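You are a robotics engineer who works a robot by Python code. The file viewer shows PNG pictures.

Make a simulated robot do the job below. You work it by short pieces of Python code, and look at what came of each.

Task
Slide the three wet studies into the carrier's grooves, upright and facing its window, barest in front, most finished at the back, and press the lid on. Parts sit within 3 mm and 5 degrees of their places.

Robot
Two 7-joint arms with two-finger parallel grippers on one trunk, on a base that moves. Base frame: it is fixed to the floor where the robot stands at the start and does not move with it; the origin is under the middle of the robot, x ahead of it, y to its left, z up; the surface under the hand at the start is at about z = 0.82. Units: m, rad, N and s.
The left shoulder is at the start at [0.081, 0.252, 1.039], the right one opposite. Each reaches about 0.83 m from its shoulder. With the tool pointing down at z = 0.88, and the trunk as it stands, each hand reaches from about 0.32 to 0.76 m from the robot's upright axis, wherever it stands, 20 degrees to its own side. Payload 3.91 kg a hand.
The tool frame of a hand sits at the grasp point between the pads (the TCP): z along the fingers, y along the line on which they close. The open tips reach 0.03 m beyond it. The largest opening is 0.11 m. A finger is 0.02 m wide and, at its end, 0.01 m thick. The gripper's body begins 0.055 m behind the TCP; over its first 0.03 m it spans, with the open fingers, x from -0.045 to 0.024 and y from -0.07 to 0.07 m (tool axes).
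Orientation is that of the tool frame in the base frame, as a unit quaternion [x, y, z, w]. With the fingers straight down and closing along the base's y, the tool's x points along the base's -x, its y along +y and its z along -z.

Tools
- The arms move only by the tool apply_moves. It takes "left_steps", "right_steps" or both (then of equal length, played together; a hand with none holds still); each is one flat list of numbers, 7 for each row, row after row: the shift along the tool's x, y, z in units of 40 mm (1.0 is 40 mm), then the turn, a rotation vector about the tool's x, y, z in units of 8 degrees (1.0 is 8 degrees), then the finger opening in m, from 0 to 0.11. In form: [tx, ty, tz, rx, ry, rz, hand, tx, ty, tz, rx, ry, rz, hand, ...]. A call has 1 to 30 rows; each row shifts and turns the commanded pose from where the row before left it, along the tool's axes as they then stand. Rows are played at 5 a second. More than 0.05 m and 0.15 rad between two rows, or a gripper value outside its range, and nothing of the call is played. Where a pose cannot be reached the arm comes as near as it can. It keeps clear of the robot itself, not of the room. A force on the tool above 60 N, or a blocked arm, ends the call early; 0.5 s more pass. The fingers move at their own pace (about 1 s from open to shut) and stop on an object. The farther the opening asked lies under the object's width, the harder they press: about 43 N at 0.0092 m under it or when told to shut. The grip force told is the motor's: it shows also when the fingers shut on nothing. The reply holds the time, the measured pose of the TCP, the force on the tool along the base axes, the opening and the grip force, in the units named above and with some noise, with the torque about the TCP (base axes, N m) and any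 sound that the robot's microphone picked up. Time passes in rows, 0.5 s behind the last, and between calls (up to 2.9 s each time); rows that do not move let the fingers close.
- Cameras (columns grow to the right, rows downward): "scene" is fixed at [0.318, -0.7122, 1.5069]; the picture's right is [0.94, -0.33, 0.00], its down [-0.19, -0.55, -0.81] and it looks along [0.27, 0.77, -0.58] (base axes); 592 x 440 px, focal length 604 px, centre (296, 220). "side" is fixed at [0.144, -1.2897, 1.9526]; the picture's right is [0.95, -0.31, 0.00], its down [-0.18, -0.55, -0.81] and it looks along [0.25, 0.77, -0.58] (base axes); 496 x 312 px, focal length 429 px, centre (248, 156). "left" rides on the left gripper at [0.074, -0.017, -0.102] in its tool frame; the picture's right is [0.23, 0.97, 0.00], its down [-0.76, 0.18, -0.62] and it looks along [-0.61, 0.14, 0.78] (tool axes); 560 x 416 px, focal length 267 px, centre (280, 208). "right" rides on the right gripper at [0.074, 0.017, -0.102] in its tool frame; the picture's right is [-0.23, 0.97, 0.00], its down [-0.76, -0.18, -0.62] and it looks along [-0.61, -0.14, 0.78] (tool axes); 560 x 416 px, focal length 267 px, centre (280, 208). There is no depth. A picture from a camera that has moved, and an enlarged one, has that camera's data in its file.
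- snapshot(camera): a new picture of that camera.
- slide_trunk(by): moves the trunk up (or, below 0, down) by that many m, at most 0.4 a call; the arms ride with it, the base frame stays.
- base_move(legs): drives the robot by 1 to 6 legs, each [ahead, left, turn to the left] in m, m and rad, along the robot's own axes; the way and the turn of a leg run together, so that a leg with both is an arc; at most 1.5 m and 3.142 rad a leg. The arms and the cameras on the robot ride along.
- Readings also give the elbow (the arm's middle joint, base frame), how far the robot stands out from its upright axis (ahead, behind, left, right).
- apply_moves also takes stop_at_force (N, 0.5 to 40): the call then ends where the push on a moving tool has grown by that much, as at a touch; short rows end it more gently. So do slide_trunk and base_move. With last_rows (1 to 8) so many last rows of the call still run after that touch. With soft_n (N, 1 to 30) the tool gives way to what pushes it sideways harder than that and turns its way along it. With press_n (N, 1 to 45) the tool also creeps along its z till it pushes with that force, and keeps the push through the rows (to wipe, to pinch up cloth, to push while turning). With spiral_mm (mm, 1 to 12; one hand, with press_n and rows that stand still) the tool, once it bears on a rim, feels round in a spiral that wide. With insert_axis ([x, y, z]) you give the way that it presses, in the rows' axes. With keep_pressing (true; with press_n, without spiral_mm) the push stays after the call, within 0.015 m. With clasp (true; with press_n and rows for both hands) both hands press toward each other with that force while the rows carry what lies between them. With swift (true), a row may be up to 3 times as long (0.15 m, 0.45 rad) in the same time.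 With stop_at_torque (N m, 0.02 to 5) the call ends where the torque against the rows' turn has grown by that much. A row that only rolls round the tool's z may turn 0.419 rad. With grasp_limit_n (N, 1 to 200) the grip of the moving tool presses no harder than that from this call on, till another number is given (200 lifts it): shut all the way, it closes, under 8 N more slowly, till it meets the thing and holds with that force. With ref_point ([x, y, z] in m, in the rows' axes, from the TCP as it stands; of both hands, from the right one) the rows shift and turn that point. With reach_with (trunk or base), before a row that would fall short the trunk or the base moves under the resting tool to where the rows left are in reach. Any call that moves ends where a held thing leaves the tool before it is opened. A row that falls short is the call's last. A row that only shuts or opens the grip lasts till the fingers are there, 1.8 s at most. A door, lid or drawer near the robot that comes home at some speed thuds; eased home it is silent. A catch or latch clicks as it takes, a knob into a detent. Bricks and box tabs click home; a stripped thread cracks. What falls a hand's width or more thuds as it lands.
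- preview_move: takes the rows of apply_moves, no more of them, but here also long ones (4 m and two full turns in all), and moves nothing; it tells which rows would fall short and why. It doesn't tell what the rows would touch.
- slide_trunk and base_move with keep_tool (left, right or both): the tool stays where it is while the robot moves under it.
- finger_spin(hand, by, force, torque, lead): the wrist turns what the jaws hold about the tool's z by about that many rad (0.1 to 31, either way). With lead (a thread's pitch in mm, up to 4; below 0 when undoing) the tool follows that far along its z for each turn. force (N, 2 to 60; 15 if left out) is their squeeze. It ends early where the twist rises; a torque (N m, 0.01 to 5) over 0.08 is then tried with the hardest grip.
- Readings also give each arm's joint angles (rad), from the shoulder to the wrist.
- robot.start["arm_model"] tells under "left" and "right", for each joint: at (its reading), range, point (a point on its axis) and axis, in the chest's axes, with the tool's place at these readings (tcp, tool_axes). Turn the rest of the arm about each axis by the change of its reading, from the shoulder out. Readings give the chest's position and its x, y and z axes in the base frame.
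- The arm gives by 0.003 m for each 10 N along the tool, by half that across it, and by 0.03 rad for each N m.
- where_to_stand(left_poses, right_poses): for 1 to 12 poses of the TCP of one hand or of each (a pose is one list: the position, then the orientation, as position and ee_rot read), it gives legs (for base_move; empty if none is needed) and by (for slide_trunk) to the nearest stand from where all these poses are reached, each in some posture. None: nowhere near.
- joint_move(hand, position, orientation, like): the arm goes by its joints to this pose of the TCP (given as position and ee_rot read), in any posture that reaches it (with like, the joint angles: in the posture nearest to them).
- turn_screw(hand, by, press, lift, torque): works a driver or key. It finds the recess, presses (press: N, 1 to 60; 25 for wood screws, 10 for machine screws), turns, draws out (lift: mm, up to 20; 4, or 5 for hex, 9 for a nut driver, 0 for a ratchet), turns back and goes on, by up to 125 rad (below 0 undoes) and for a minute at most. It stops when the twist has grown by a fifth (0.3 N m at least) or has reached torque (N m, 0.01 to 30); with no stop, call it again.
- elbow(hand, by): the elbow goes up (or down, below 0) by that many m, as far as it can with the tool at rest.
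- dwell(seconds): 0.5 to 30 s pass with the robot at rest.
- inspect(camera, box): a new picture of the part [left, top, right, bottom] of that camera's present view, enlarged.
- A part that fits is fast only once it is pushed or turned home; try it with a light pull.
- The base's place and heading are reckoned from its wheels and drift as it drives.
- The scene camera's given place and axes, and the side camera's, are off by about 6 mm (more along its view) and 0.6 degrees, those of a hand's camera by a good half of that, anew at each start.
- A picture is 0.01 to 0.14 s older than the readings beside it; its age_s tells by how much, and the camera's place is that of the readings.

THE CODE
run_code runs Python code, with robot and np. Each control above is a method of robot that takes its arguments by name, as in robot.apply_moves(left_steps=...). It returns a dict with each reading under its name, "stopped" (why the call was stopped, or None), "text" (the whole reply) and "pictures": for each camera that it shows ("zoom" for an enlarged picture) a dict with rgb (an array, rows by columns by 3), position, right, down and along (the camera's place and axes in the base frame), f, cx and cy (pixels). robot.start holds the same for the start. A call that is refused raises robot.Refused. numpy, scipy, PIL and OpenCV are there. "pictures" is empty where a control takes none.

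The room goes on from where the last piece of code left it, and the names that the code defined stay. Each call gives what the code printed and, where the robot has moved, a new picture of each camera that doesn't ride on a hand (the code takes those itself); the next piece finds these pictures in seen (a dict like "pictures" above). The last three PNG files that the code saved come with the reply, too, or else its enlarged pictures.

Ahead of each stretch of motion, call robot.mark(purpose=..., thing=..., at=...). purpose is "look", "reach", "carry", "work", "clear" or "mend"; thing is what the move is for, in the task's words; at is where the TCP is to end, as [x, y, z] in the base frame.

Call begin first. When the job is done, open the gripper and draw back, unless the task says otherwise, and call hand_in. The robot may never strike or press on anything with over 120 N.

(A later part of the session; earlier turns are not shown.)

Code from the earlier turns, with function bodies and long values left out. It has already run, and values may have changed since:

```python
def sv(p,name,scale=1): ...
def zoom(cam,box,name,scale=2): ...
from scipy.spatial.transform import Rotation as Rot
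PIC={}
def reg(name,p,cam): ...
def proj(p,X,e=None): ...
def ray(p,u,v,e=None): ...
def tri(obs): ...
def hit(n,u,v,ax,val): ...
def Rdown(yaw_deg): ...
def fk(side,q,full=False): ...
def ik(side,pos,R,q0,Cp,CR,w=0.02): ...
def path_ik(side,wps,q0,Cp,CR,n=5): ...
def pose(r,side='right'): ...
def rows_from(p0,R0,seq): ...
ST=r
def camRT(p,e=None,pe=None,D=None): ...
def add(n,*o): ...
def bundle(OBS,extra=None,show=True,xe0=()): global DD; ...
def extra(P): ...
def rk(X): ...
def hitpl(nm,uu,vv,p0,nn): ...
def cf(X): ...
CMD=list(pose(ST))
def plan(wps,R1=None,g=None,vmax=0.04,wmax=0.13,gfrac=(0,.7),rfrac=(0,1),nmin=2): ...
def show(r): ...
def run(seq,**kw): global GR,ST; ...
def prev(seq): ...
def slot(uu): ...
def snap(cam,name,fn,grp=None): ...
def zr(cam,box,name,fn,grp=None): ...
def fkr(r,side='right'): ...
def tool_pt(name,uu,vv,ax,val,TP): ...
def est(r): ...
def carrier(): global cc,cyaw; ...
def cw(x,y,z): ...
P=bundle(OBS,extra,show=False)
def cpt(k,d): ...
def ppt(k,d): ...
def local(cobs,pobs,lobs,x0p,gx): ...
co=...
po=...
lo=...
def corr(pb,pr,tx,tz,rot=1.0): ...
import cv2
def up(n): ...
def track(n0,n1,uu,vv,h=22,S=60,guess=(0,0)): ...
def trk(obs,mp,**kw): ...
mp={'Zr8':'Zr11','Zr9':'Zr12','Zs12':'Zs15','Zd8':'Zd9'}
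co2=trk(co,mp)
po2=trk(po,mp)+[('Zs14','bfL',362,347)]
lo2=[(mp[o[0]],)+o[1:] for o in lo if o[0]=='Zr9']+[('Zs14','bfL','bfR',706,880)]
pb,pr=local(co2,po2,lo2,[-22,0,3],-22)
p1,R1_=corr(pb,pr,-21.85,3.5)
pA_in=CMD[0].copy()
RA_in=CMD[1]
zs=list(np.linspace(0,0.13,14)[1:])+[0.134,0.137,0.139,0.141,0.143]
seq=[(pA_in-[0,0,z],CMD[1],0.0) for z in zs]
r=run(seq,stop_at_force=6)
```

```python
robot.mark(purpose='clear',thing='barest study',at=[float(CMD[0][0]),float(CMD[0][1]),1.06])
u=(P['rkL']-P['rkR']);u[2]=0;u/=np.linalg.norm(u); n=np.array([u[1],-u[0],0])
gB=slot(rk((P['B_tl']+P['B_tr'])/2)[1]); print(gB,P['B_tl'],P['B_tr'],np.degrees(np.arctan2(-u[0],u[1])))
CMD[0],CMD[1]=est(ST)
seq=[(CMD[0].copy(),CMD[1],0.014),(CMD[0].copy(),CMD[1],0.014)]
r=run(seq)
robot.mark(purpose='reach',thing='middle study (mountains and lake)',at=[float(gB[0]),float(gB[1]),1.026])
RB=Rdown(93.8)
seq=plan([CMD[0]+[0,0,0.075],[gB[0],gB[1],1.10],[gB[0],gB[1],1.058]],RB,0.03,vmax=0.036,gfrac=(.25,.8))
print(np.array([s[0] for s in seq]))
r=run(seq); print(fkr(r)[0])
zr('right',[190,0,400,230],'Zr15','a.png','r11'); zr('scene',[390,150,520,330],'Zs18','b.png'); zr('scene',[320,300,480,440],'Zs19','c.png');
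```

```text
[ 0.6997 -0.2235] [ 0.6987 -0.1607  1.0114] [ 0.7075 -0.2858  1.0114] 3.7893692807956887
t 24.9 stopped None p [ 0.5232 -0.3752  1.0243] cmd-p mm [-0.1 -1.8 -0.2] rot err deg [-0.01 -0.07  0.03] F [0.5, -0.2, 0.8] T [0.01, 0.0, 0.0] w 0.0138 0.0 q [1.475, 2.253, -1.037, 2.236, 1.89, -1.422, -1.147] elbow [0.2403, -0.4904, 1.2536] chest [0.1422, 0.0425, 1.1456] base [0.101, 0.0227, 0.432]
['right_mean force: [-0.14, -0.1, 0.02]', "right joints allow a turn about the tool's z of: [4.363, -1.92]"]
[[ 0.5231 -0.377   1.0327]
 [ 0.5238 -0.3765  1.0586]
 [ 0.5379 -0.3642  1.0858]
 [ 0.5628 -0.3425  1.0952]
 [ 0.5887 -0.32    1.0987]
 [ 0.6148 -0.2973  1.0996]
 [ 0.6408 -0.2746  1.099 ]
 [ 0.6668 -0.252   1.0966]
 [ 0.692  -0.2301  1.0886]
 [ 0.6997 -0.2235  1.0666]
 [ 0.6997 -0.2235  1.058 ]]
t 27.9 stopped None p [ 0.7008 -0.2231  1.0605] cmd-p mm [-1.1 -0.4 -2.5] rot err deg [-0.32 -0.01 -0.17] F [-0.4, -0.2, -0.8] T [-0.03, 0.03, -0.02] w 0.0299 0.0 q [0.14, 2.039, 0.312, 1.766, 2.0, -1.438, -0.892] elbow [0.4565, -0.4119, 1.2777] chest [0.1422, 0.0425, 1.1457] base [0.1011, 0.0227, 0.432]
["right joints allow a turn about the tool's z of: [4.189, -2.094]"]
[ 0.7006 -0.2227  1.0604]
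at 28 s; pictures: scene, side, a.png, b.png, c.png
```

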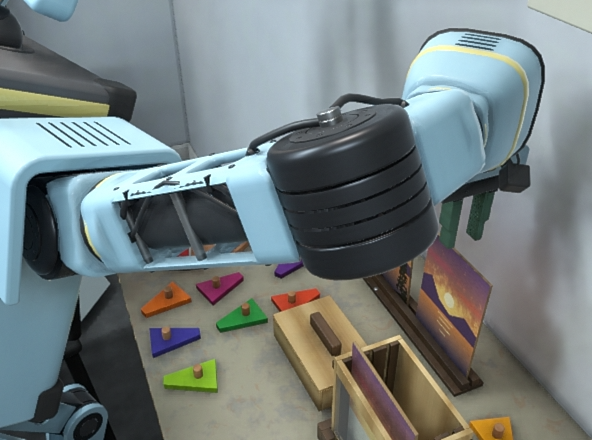

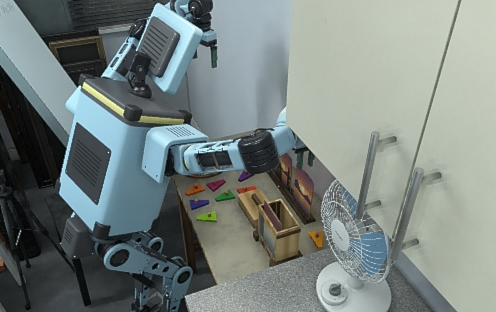

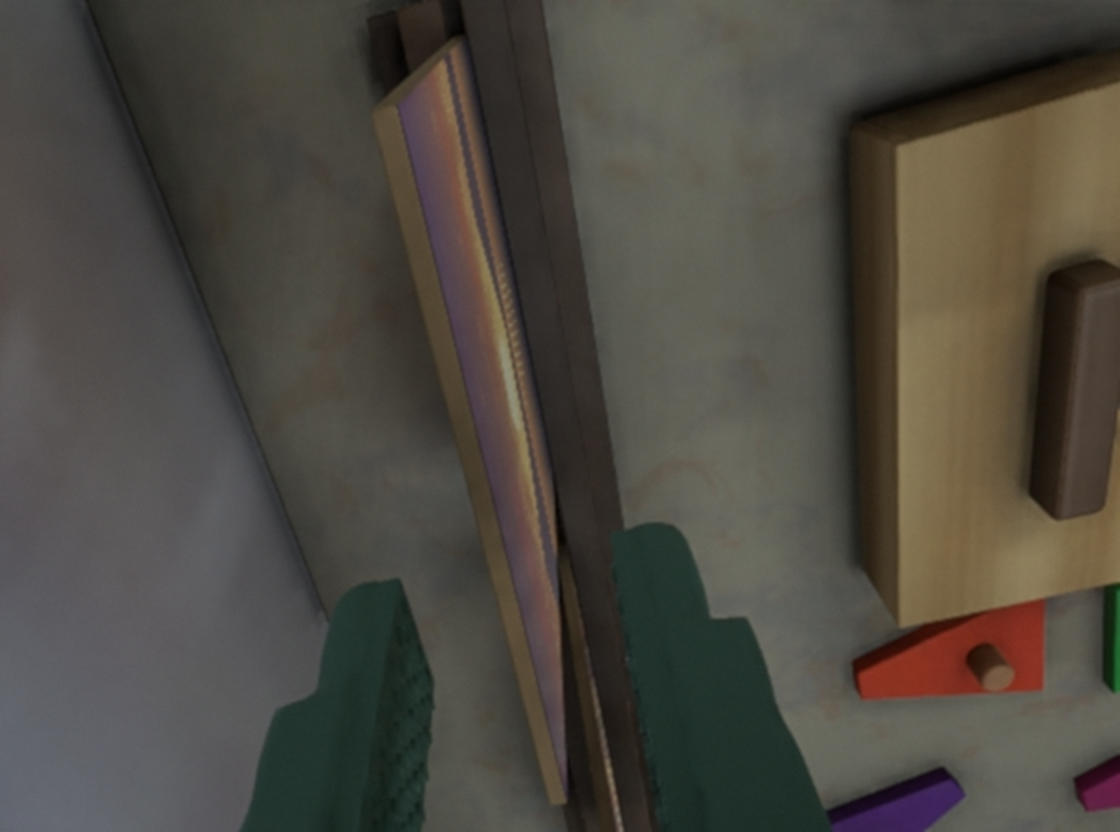

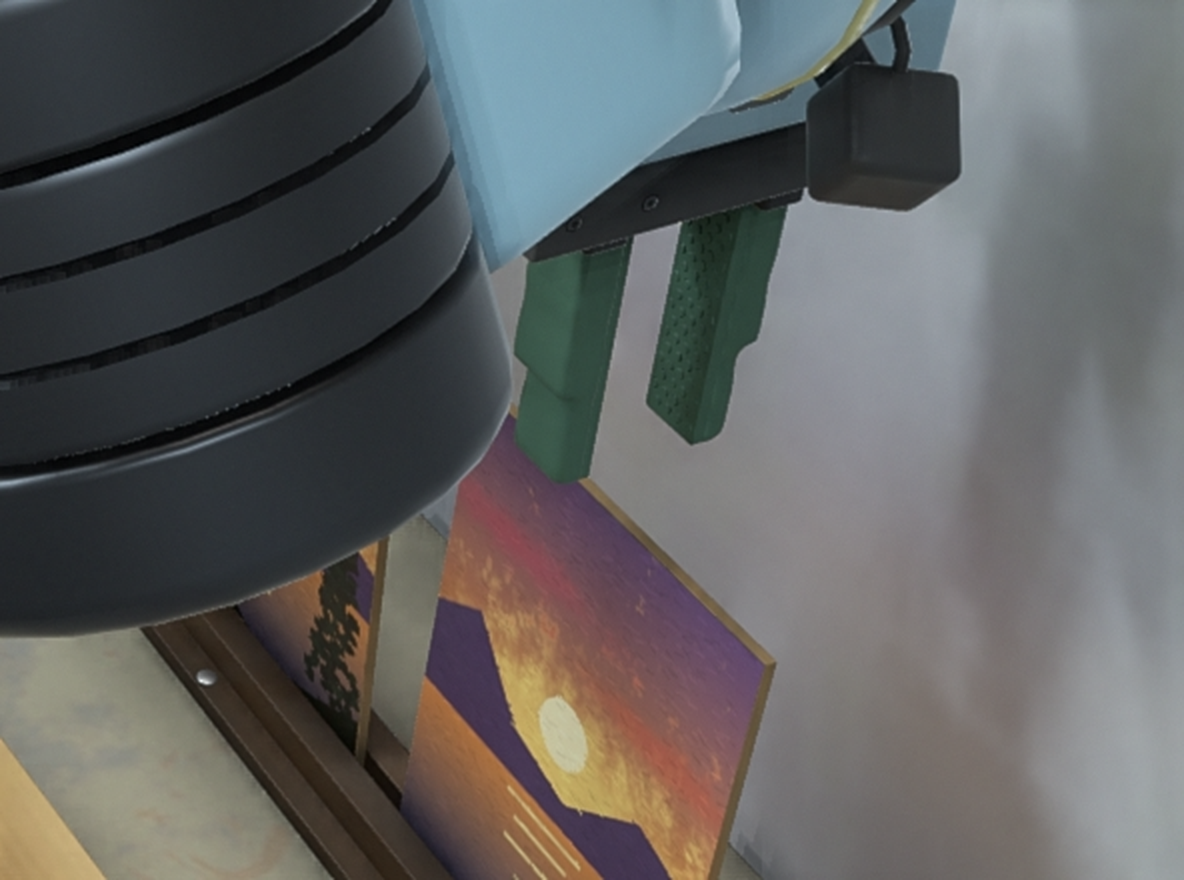

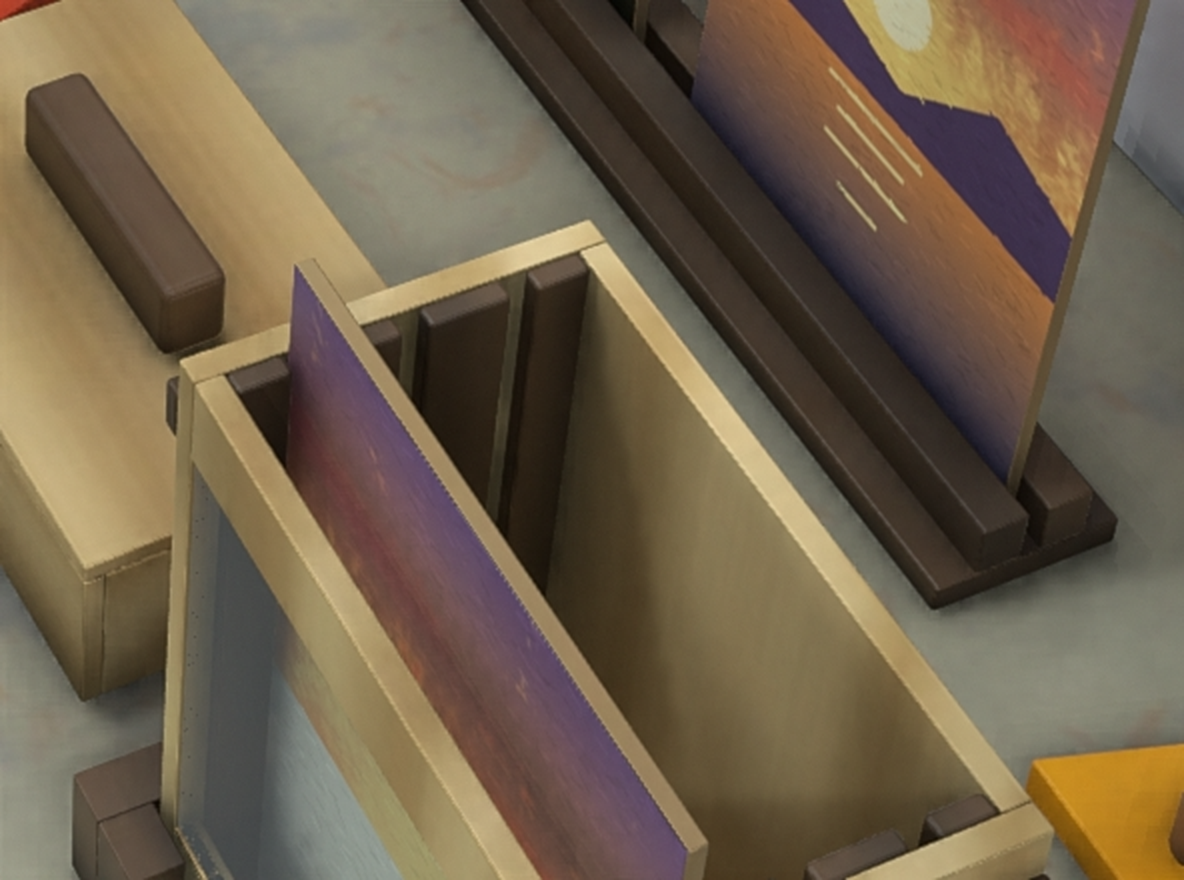

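```python
def edge3(n1,uv1,n2,uv2):
    z0=np.zeros(6)
    t1,d1=ray(dict(PIC[n1],grp=None),uv1[0]/2,uv1[1]/2);t2,d2=ray(dict(PIC[n2],grp=None),uv2[0]/2,uv2[1]/2)
    a=d1/-d1[2];b=d2/-d2[2];h=0.125/np.linalg.norm(a-b); A=t1+a*h;B=t1+b*h
    return (A+B)/2,np.degrees(np.arctan2(-(B-A)[0],(B-A)[1]))
mA,yA=edge3('Zr4',(169,204),'Zr5',(544,588)); print('A',mA,yA,'cam at grasp rel',PIC['Zr6']['position']-mA)
mB,yB=edge3('Zr15',(398,106),'Zr15',(567,801)); print('B',mB,yB,'cam now rel',PIC['Zr15']['position']-mB)
d=(PIC['Zr6']['position']-mA)-(PIC['Zr15']['position']-mB); print(d)
print('cam axes',PIC['Zr6']['along'],PIC['Zr15']['along'],PIC['Zr6']['right'],PIC['Zr15']['right'])
for k in ('A_tl','A_tr','B_tl','B_tr','C_tl','C_tr'): print(k,rk(P[k]))
```

```text
A [0.6828 0.0779 1.0123] 3.542079674605369 cam at grasp rel [-0.0143 -0.0783  0.1168]
B [ 0.7022 -0.2245  1.0117] 3.6645877178990522 cam now rel [-0.0143 -0.0746  0.1508]
[-0.0001 -0.0038 -0.034 ]
cam axes [ 0.0977  0.6126 -0.7843] [ 0.0989  0.6191 -0.779 ] [-0.9866  0.1632  0.0046] [-0.9872  0.1594  0.0013]
A_tl [0.0257 0.4374 1.0115]
A_tr [0.0253 0.3119 1.0119]
B_tl [0.0254 0.1354 1.0114]
B_tr [0.0259 0.01   1.0114]
C_tl [0.0169 0.2862 1.0115]
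C_tr [0.0173 0.1614 1.0114]
at 28 s; pictures: none, as the robot has not moved
```

```python
CMD[0],CMD[1]=est(ST)
tg=CMD[0]+[-0.0008,-0.003,-0.034]
robot.mark(purpose='reach',thing='middle study (mountains and lake)',at=[float(x) for x in tg])
seq=plan([tg+[0,0,.02],tg],RB,0.02,vmax=0.018,gfrac=(.3,1))
r=run(seq)
r=run([(CMD[0].copy(),CMD[1],0.0)]); print(fkr(r)[0])
zr('right',[190,10,430,250],'Zr16','a.png','r12'); print(PIC['Zr16']['position']-mB,PIC['Zr16']['along'])
```

```text
t 28.7 stopped None p [ 0.6991 -0.2277  1.0229] cmd-p mm [0.8 1.8 3.6] rot err deg [ 0.33 -0.15 -0.17] F [-0.5, 0.3, 0.4] T [0.02, 0.02, 0.0] w 0.0196 0.1 q [0.093, 2.009, 0.283, 1.798, 1.944, -1.374, -0.874] elbow [0.4624, -0.4156, 1.2673] chest [0.1423, 0.0424, 1.1457] base [0.1011, 0.0227, 0.432]
["right joints allow a turn about the tool's z of: [4.189, -2.094]"]
t 29.3 stopped None p [ 0.6992 -0.2278  1.023 ] cmd-p mm [0.7 1.9 3.5] rot err deg [0.16 0.01 0.15] F [0.3, 0.6, 0.6] T [-0.01, 0.0, -0.02] w 0.0032 43.3 q [0.094, 2.009, 0.283, 1.798, 1.944, -1.374, -0.869] elbow [0.4619, -0.4148, 1.2653] chest [0.1422, 0.0425, 1.1457] base [0.101, 0.0227, 0.432]
['right_mean force: [-0.17, 0.14, 0.23]', "right joints allow a turn about the tool's z of: [4.189, -2.094]"]
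[ 0.7001 -0.2267  1.024 ]
[-0.0146 -0.0767  0.1153] [ 0.1024  0.6116 -0.7846]
at 29 s; pictures: scene, side, a.png
```

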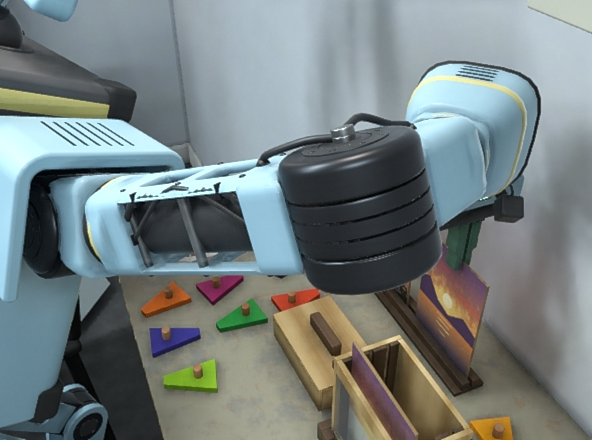

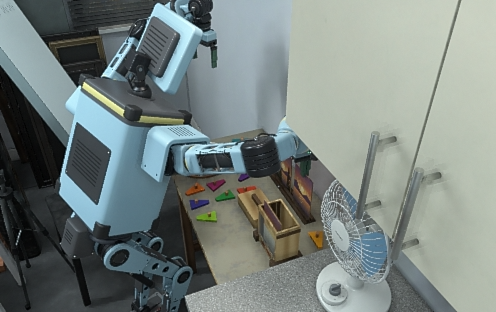

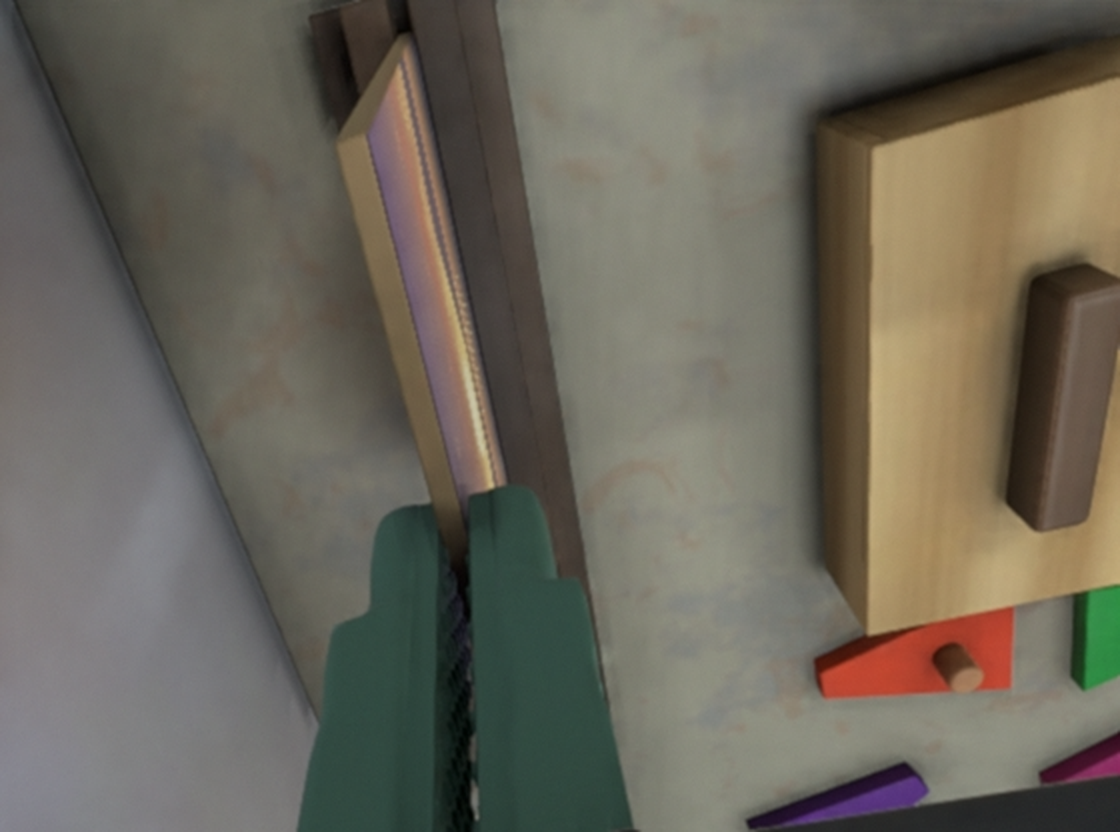

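```python
R_in=Rot.from_rotvec(-np.radians([-0.03,0.13,0.21]))*RA_in; print((R_in*Rdown(90).inv()).as_rotvec(degrees=True))
ex=np.array([np.cos(np.radians(3.4)),np.sin(np.radians(3.4)),0])
CMD[0],CMD[1]=est(ST)
tg=np.array([0.5228,-0.376+0.0005,1.184])+ex*0.0219
robot.mark(purpose='carry',thing='middle study (mountains and lake)',at=[float(tg[0]),float(tg[1]),1.023])
p0=CMD[0].copy()
seq=plan([p0+[0,0,.11],[0.66,-0.29,1.212],[tg[0],tg[1],1.208],tg],R_in,vmax=0.032,rfrac=(.2,.9))
print(np.array([s[0] for s in seq]))
r=run(seq); print(fkr(r)[0])
zr('right',[190,0,300,70],'Zb1','a.png','r13'); zr('right',[225,105,325,175],'Zb2','b.png','r13'); zr('scene',[328,330,408,390],'Zb3','c.png');
```

```text
[-0.1654  0.1584  3.4826]
[[ 0.6997 -0.2272  1.031 ]
 [ 0.6997 -0.2272  1.0537]
 [ 0.6993 -0.2278  1.0839]
 [ 0.6973 -0.231   1.1138]
 [ 0.6917 -0.2399  1.142 ]
 [ 0.6826 -0.2542  1.1669]
 [ 0.6699 -0.2722  1.1874]
 [ 0.6516 -0.2917  1.2012]
 [ 0.6296 -0.3111  1.2083]
 [ 0.6058 -0.3295  1.2101]
 [ 0.5815 -0.3473  1.2088]
 [ 0.5573 -0.365   1.2051]
 [ 0.5447 -0.3742  1.1915]
 [ 0.5447 -0.3742  1.184 ]]
t 32.5 stopped None p [ 0.5456 -0.3707  1.1847] cmd-p mm [-0.9 -3.5 -0.7] rot err deg [-0.01  0.16 -0.17] F [-0.3, 0.7, -0.5] T [0.0, 0.0, 0.02] w 0.0029 43.6 q [1.255, 2.253, -0.478, 1.927, 2.162, -1.775, -1.204] elbow [0.2606, -0.4766, 1.298] chest [0.1429, 0.0424, 1.1471] base [0.1011, 0.0227, 0.432]
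["right joints allow a turn about the tool's z of: [4.363, -1.92]"]
[ 0.5459 -0.3717  1.1851]
at 32 s; pictures: scene, side, a.png, b.png, c.png
```

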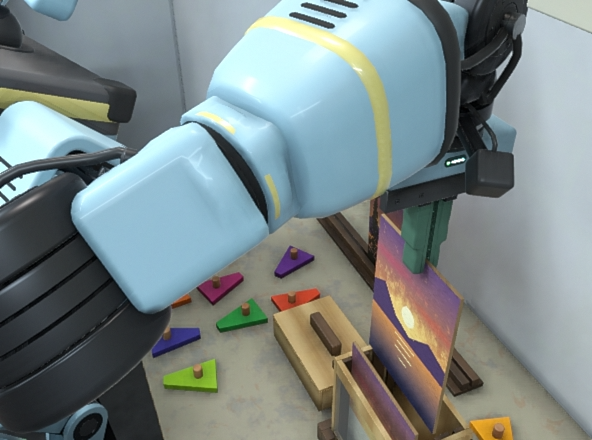

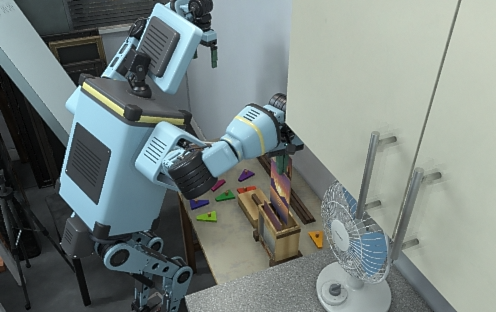

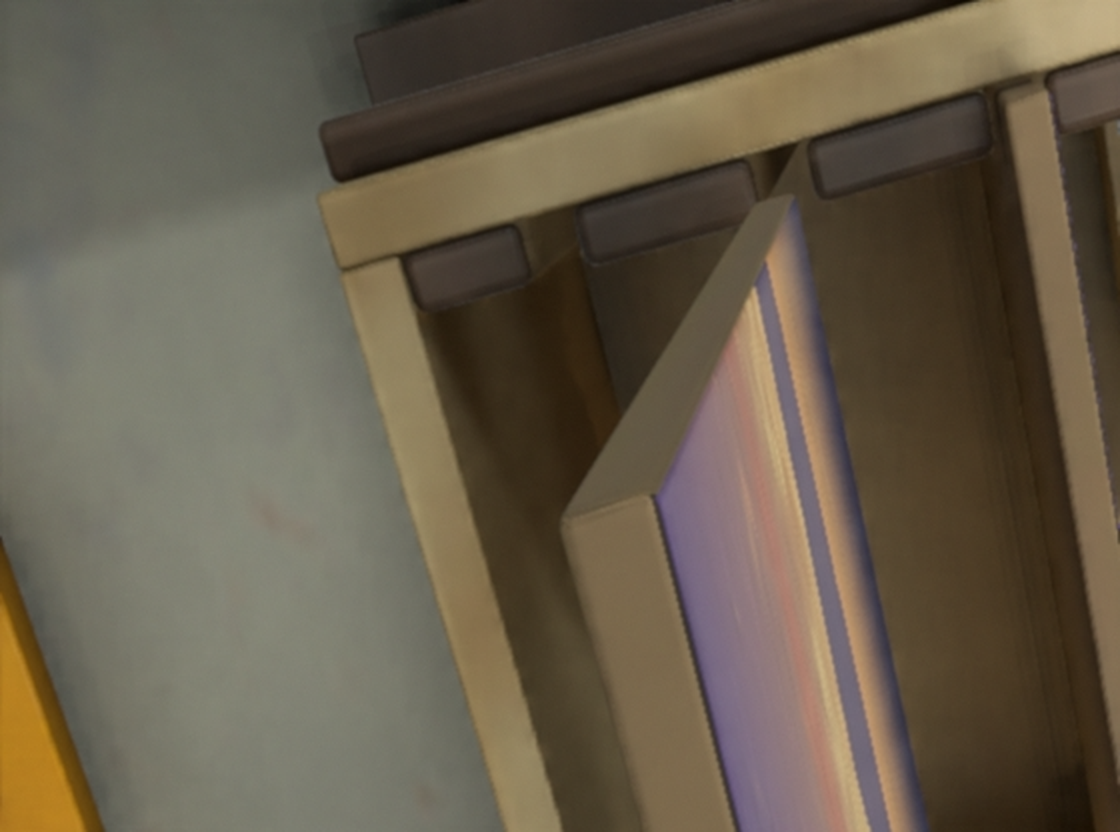

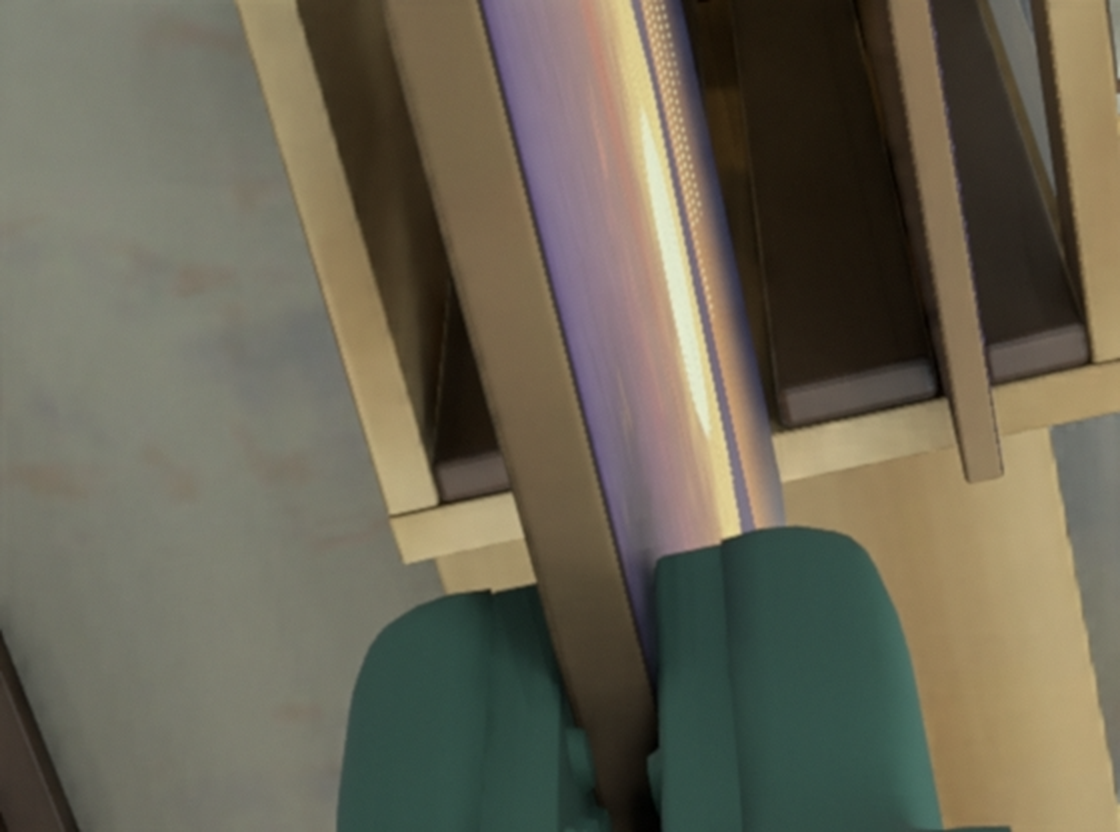

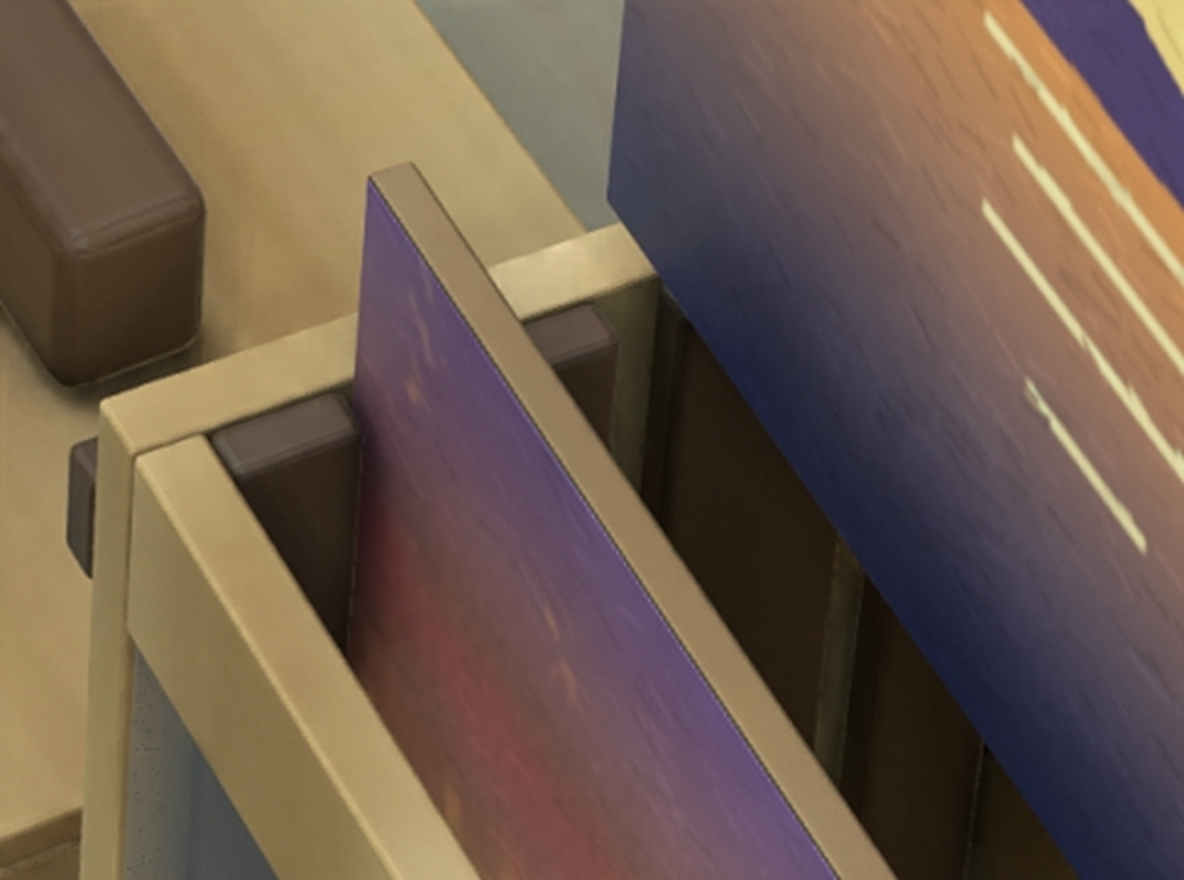

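```python
zr('right',[240,0,350,165],'Zb4','a.png','r13'); zr('scene',[350,200,490,440],'Zb5','b.png'); zr('side',[250,195,310,245],'Zb6','c.png');
```

```text
at 32 s; pictures: a.png, b.png, c.png
```

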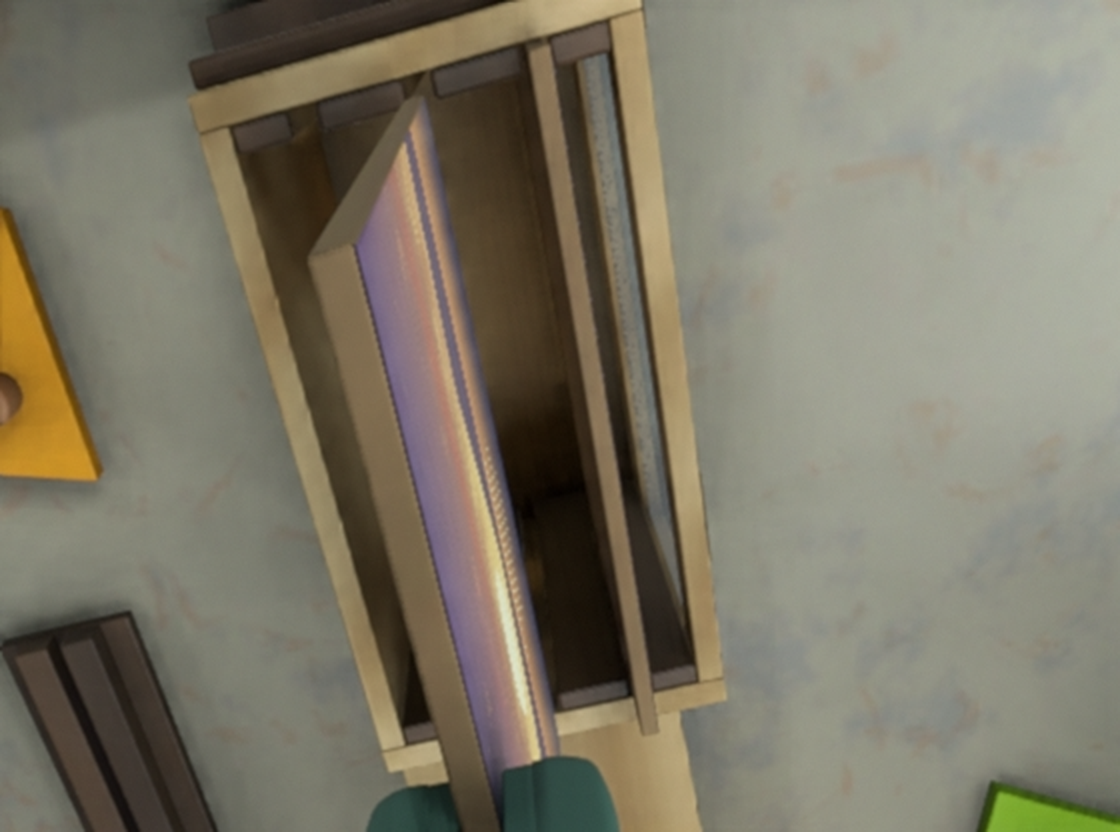

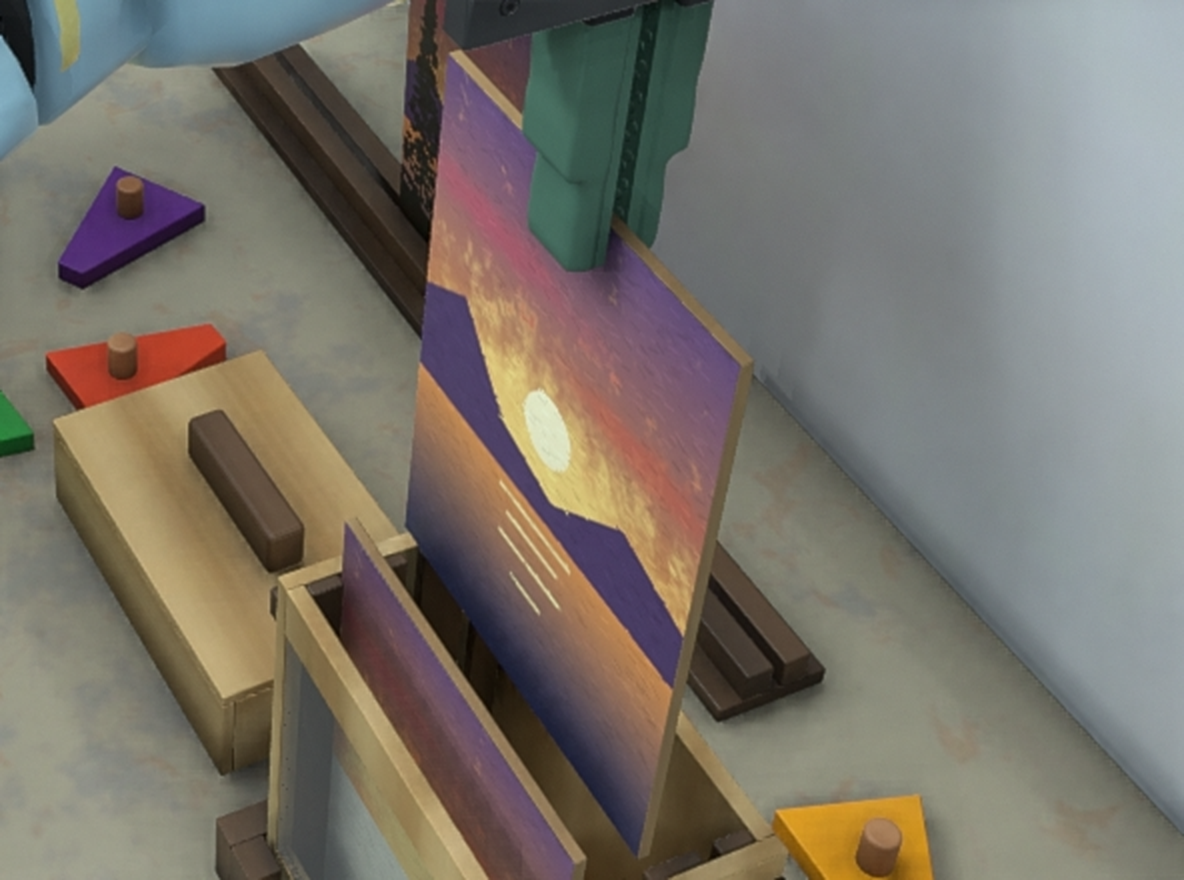

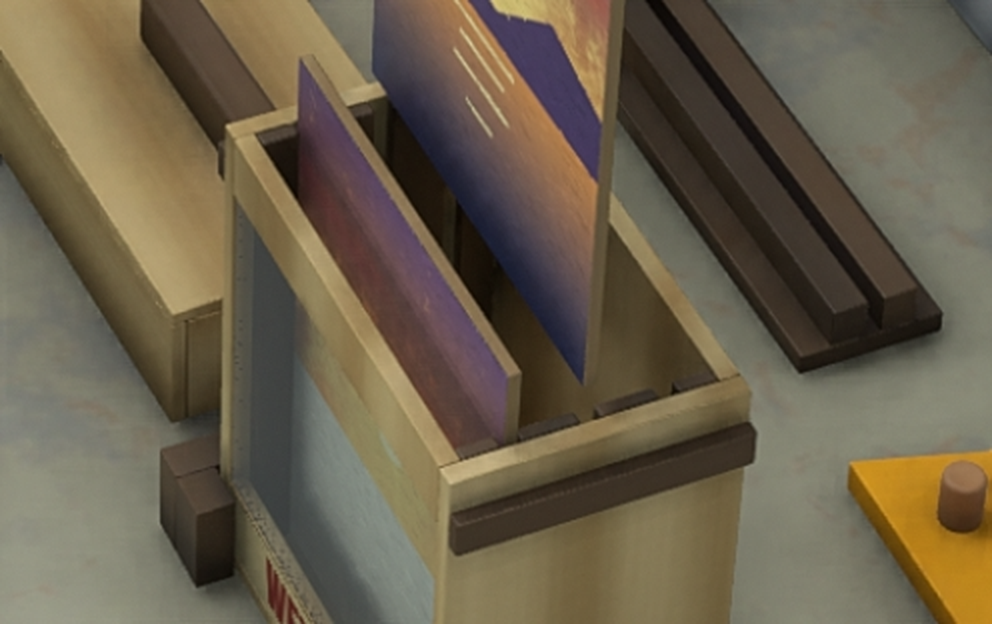

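```python
coB=[('Zb1','oBR',317,196),('Zb1','sBR',341,270),('Zb1','iBR',399,256),('Zb2','oBL',405,563),('Zb2','sBL',389,517),('Zb2','iBL',440,503),('Zb2','iFL',1090,362),('Zb4','oFL',726,699),('Zb4','sFL',723,678),('Zb4','iFR',609,18),('Zb4','sFR',641,9)]
poB=[('Zb1','bfR',793,196),('Zb1','bbR',755,205),('Zb1','tfR',656,494),('Zb1','tbR',562,519),('Zb3','bfL',607,199),('Zb5','tfL',450,55),('Zb5','tfR',740,367),('Zb5','tbR',753,362),('Zb5','bfR',639,857),('Zb6','bfR',584,386),('Zb6','bfL',372,72)]
loB=[('Zb2','bfL','bfR',682,0),('Zb2','bfL','bfR',785,526),('Zb2','tfL','tfR',481,0),('Zb2','tfL','tfR',652,665),('Zb3','bfL','bfR',1074,880)]
pb,pr=local(coB,poB,loB,[0,3,9],0)
```

```text
dims [ 41.57  69.61  35.87  63.7  125.2  176.26   3.57] 
bottom centre [0.46 2.2  9.44] +- [0.12 0.17 0.33] rot deg [-0.02 -0.02  0.2 ] +- [0.1  0.13 0.09]
{'r13': array([ 0. ,  0.1, -0.4,  0.6, -2.6,  0.4]), 'scene': array([-0.2, -0.2,  0.4, -0.5, -1.3,  0.7]), 'side': array([ 0.2, -0.4,  0. ,  0.2, -1.2,  0.5])}
res [-0.  -0.5 -1.2  2.1 -0.6 -0.6 -1.6 -0.7  0.1 -2.7 -0.7  0.5  3.3  0.8  0.3  1.   0.4 -1.2  0.5  0.3  0.1  0.4  1.1 -0.9 -0.1  1.3 -0.8 -0.1  1.2
 -0.  -0.1  1.  -1.9  0.4 -0.2  0.3  0.6  0.6 -1.6  1.1 -0.8 -0.4 -0.  -0.5  1.6 -6.7 -1.   2.2  7.8]
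bfL [ 0.24 64.79  9.42]
bfR [  0.68 -60.41   9.47]
tfL [  0.19  64.86 185.67]
tfR [  0.63 -60.34 185.72]
at 32 s; pictures: none, as the robot has not moved
```

```python
p1,R1_=corr(pb,pr,0.0,3.5); print((p1-CMD[0])*1000)
r=run(plan([p1],R1_,nmin=3)); print(fkr(r)[0])
zr('right',[225,105,325,175],'Zb12','x.png','r14'); zr('right',[240,0,350,165],'Zb14','x.png','r14'); zr('scene',[350,200,490,440],'Zb15','x.png'); zr('side',[250,195,310,245],'Zb16','a.png')
zr('right',[190,0,300,70],'Zb11','b.png','r14'); zr('scene',[328,330,408,390],'Zb13','c.png')
mp={'Zb1':'Zb11','Zb2':'Zb12','Zb3':'Zb13','Zb4':'Zb14','Zb5':'Zb15','Zb6':'Zb16'}
co2=trk(coB,mp,S=70); po2=trk(poB,mp,S=80,h=16)
```

```text
[-0.2566 -2.2931 -5.9421]
t 33.5 stopped None p [ 0.5446 -0.3754  1.1783] cmd-p mm [-0.2 -1.1 -0.2] rot err deg [0.1 0.1 0.2] F [-0.5, -1.1, -1.1] T [0.03, 0.01, -0.02] w 0.0029 43.3 q [1.255, 2.267, -0.503, 1.934, 2.162, -1.752, -1.21] elbow [0.2626, -0.4718, 1.2965] chest [0.1429, 0.0423, 1.1458] base [0.101, 0.0227, 0.432]
["right joints allow a turn about the tool's z of: [4.363, -1.92]"]
[ 0.5456 -0.3743  1.1788]
Zb11 oBR 311 238 0.96 | Zb11 sBR 335 312 0.98 | Zb11 iBR 393 298 0.99 | Zb12 oBL 412 605 0.87 | Zb12 sBL 397 561 0.99 | Zb12 iBL 449 546 1.0 | Zb12 iFL 1103 400 0.99 | Zb14 oFL 732 716 0.97 | Zb14 sFL 730 694 0.96 | Zb14 iFR 609 34 1.0 | Zb14 sFR 641 25 0.97 | 
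Zb11 bfR 794 198 0.8 | Zb11 bbR 757 205 0.9 | Zb11 tfR 656 494 0.99 | Zb11 tbR 562 519 1.0 | Zb13 bfL 622 266 0.97 | Zb15 tfL 458 81 0.75 | Zb15 tfR 740 393 0.88 | Zb15 tbR 753 388 0.6 | Zb15 bfR 640 876 0.83 | Zb16 bfR 584 404 0.62 | Zb16 bfL 307 0 0.84 |
at 33 s; pictures: scene, side, a.png, b.png, c.png
```

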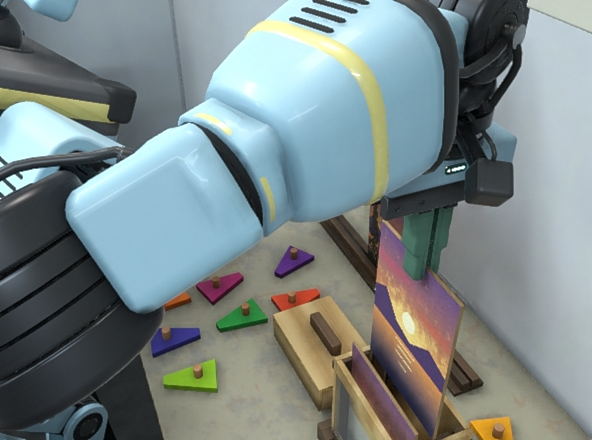

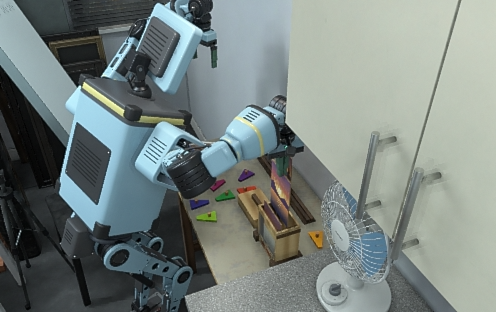

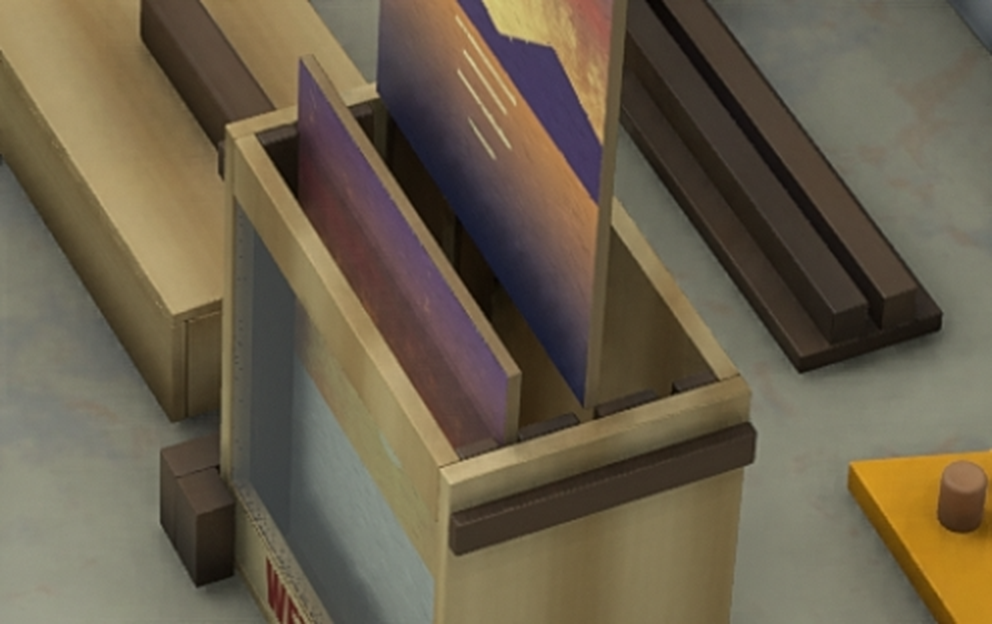

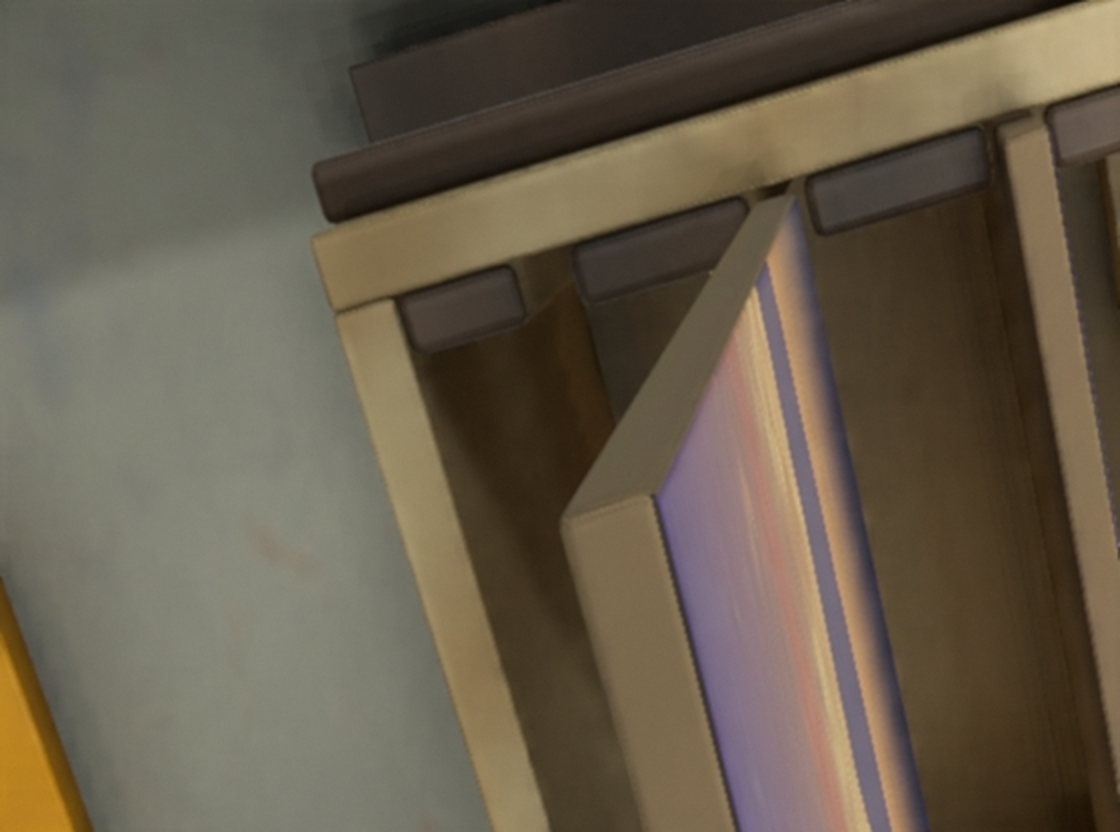

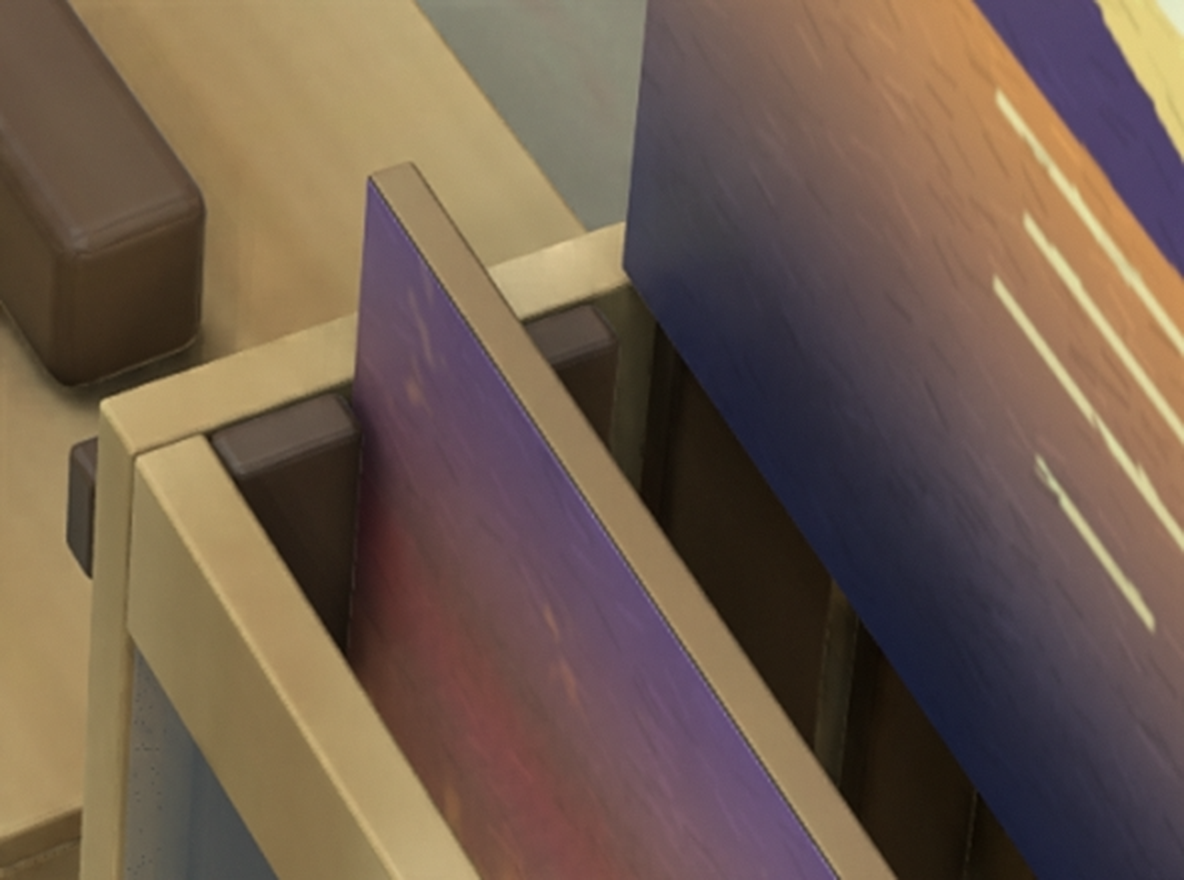

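```python
po2=[o for o in po2 if not (o[0]=='Zb16' or (o[0]=='Zb15' and o[1]=='bfR') or (o[0]=='Zb11' and o[1][0]=='b'))]+[('Zb16','bfR',585,409),('Zb16','bfL',377,94),('Zb11','bfR',793,196),('Zb11','bbR',755,205)]
lo2=[('Zb12',)+o[1:] for o in loB if o[0]=='Zb2']+[('Zb13','bfL','bfR',1042,880)]
pb,pr=local(co2,po2,lo2,[0,0,3],0)
```

```text
dims [ 41.57  69.61  35.87  63.71 125.13 175.31   3.58] 
bottom centre [ 0.33 -0.23  4.36] +- [0.12 0.16 0.31] rot deg [-0.1   0.08 -0.28] +- [0.1  0.11 0.09]
{'r14': array([-0.2,  0.2, -1. ,  1.3, -1.8,  0.7]), 'scene': array([-0.1, -0.1,  0.4, -0.7, -1.1,  0.7]), 'side': array([ 0.2, -0.4, -0. ,  0.3, -1.2,  0.5])}
res [-0.6 -0.2 -1.   2.1  0.  -1.2 -0.4  0.4 -0.2 -3.3 -1.6  0.5  3.   0.3  0.4  0.6 -0.7 -0.6  0.9  0.3  0.8 -0.  -1.   0.   1.4 -0.   0.8  1.3 -5.
 -2.4  0.1  1.   1.   1.4 -0.8 -1.7 -0.3 -2.4  0.9 -1.  -0.4  1.3  1.7 -6.7 -1.   2.2  0.5]
bfL [ 0.64 62.35  4.26]
bfR [  0.02 -62.79   4.47]
tfL [  0.87  62.65 179.57]
tfR [  0.25 -62.48 179.79]
at 33 s; pictures: none, as the robot has not moved
```

```python
Rn=Rot.from_euler('z',0.14,degrees=True)*CMD[1]
p1=CMD[0]+[-0.0003,0.0001,0]
pB_in=est(ST); 
zs=[.001,.003,.006,.010,.015]+list(np.linspace(0.025,0.145,13))+[0.151,0.155,0.157,0.159,0.161]
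seq=[(p1-[0,0,z],Rn,0.0) for z in zs]
r=run(seq,stop_at_force=5); print(fkr(r)[0])
snap('right','R15','a.png','r15'); zr('side',[240,180,320,270],'Zd11','b.png');
```

```text
t 41.3 stopped stopped in row 23 (right hand): the force on the tool changed by as much as was asked; the commanded pose now lies on the row's line, as far along as the tool got p [ 0.5437 -0.3756  1.0218] cmd-p mm [0. 0. 0.] rot err deg [0. 0. 0.] F [0.5, 2.0, 0.6] T [0.06, -0.06, 0.04] w 0.0029 43.2 q [1.367, 2.224, -0.984, 2.18, 1.904, -1.372, -1.161] elbow [0.2597, -0.4883, 1.2649] chest [0.143, 0.0426, 1.1458] base [0.1011, 0.0227, 0.432]
["right joints allow a turn about the tool's z of: [4.363, -1.92]", "stopped in row 23 (right hand): the force on the tool changed by as much as was asked; the commanded pose now lies on the row's line, as far along as the tool got"]
[ 0.5445 -0.3759  1.0223]
at 41 s; pictures: scene, side, a.png, b.png
```

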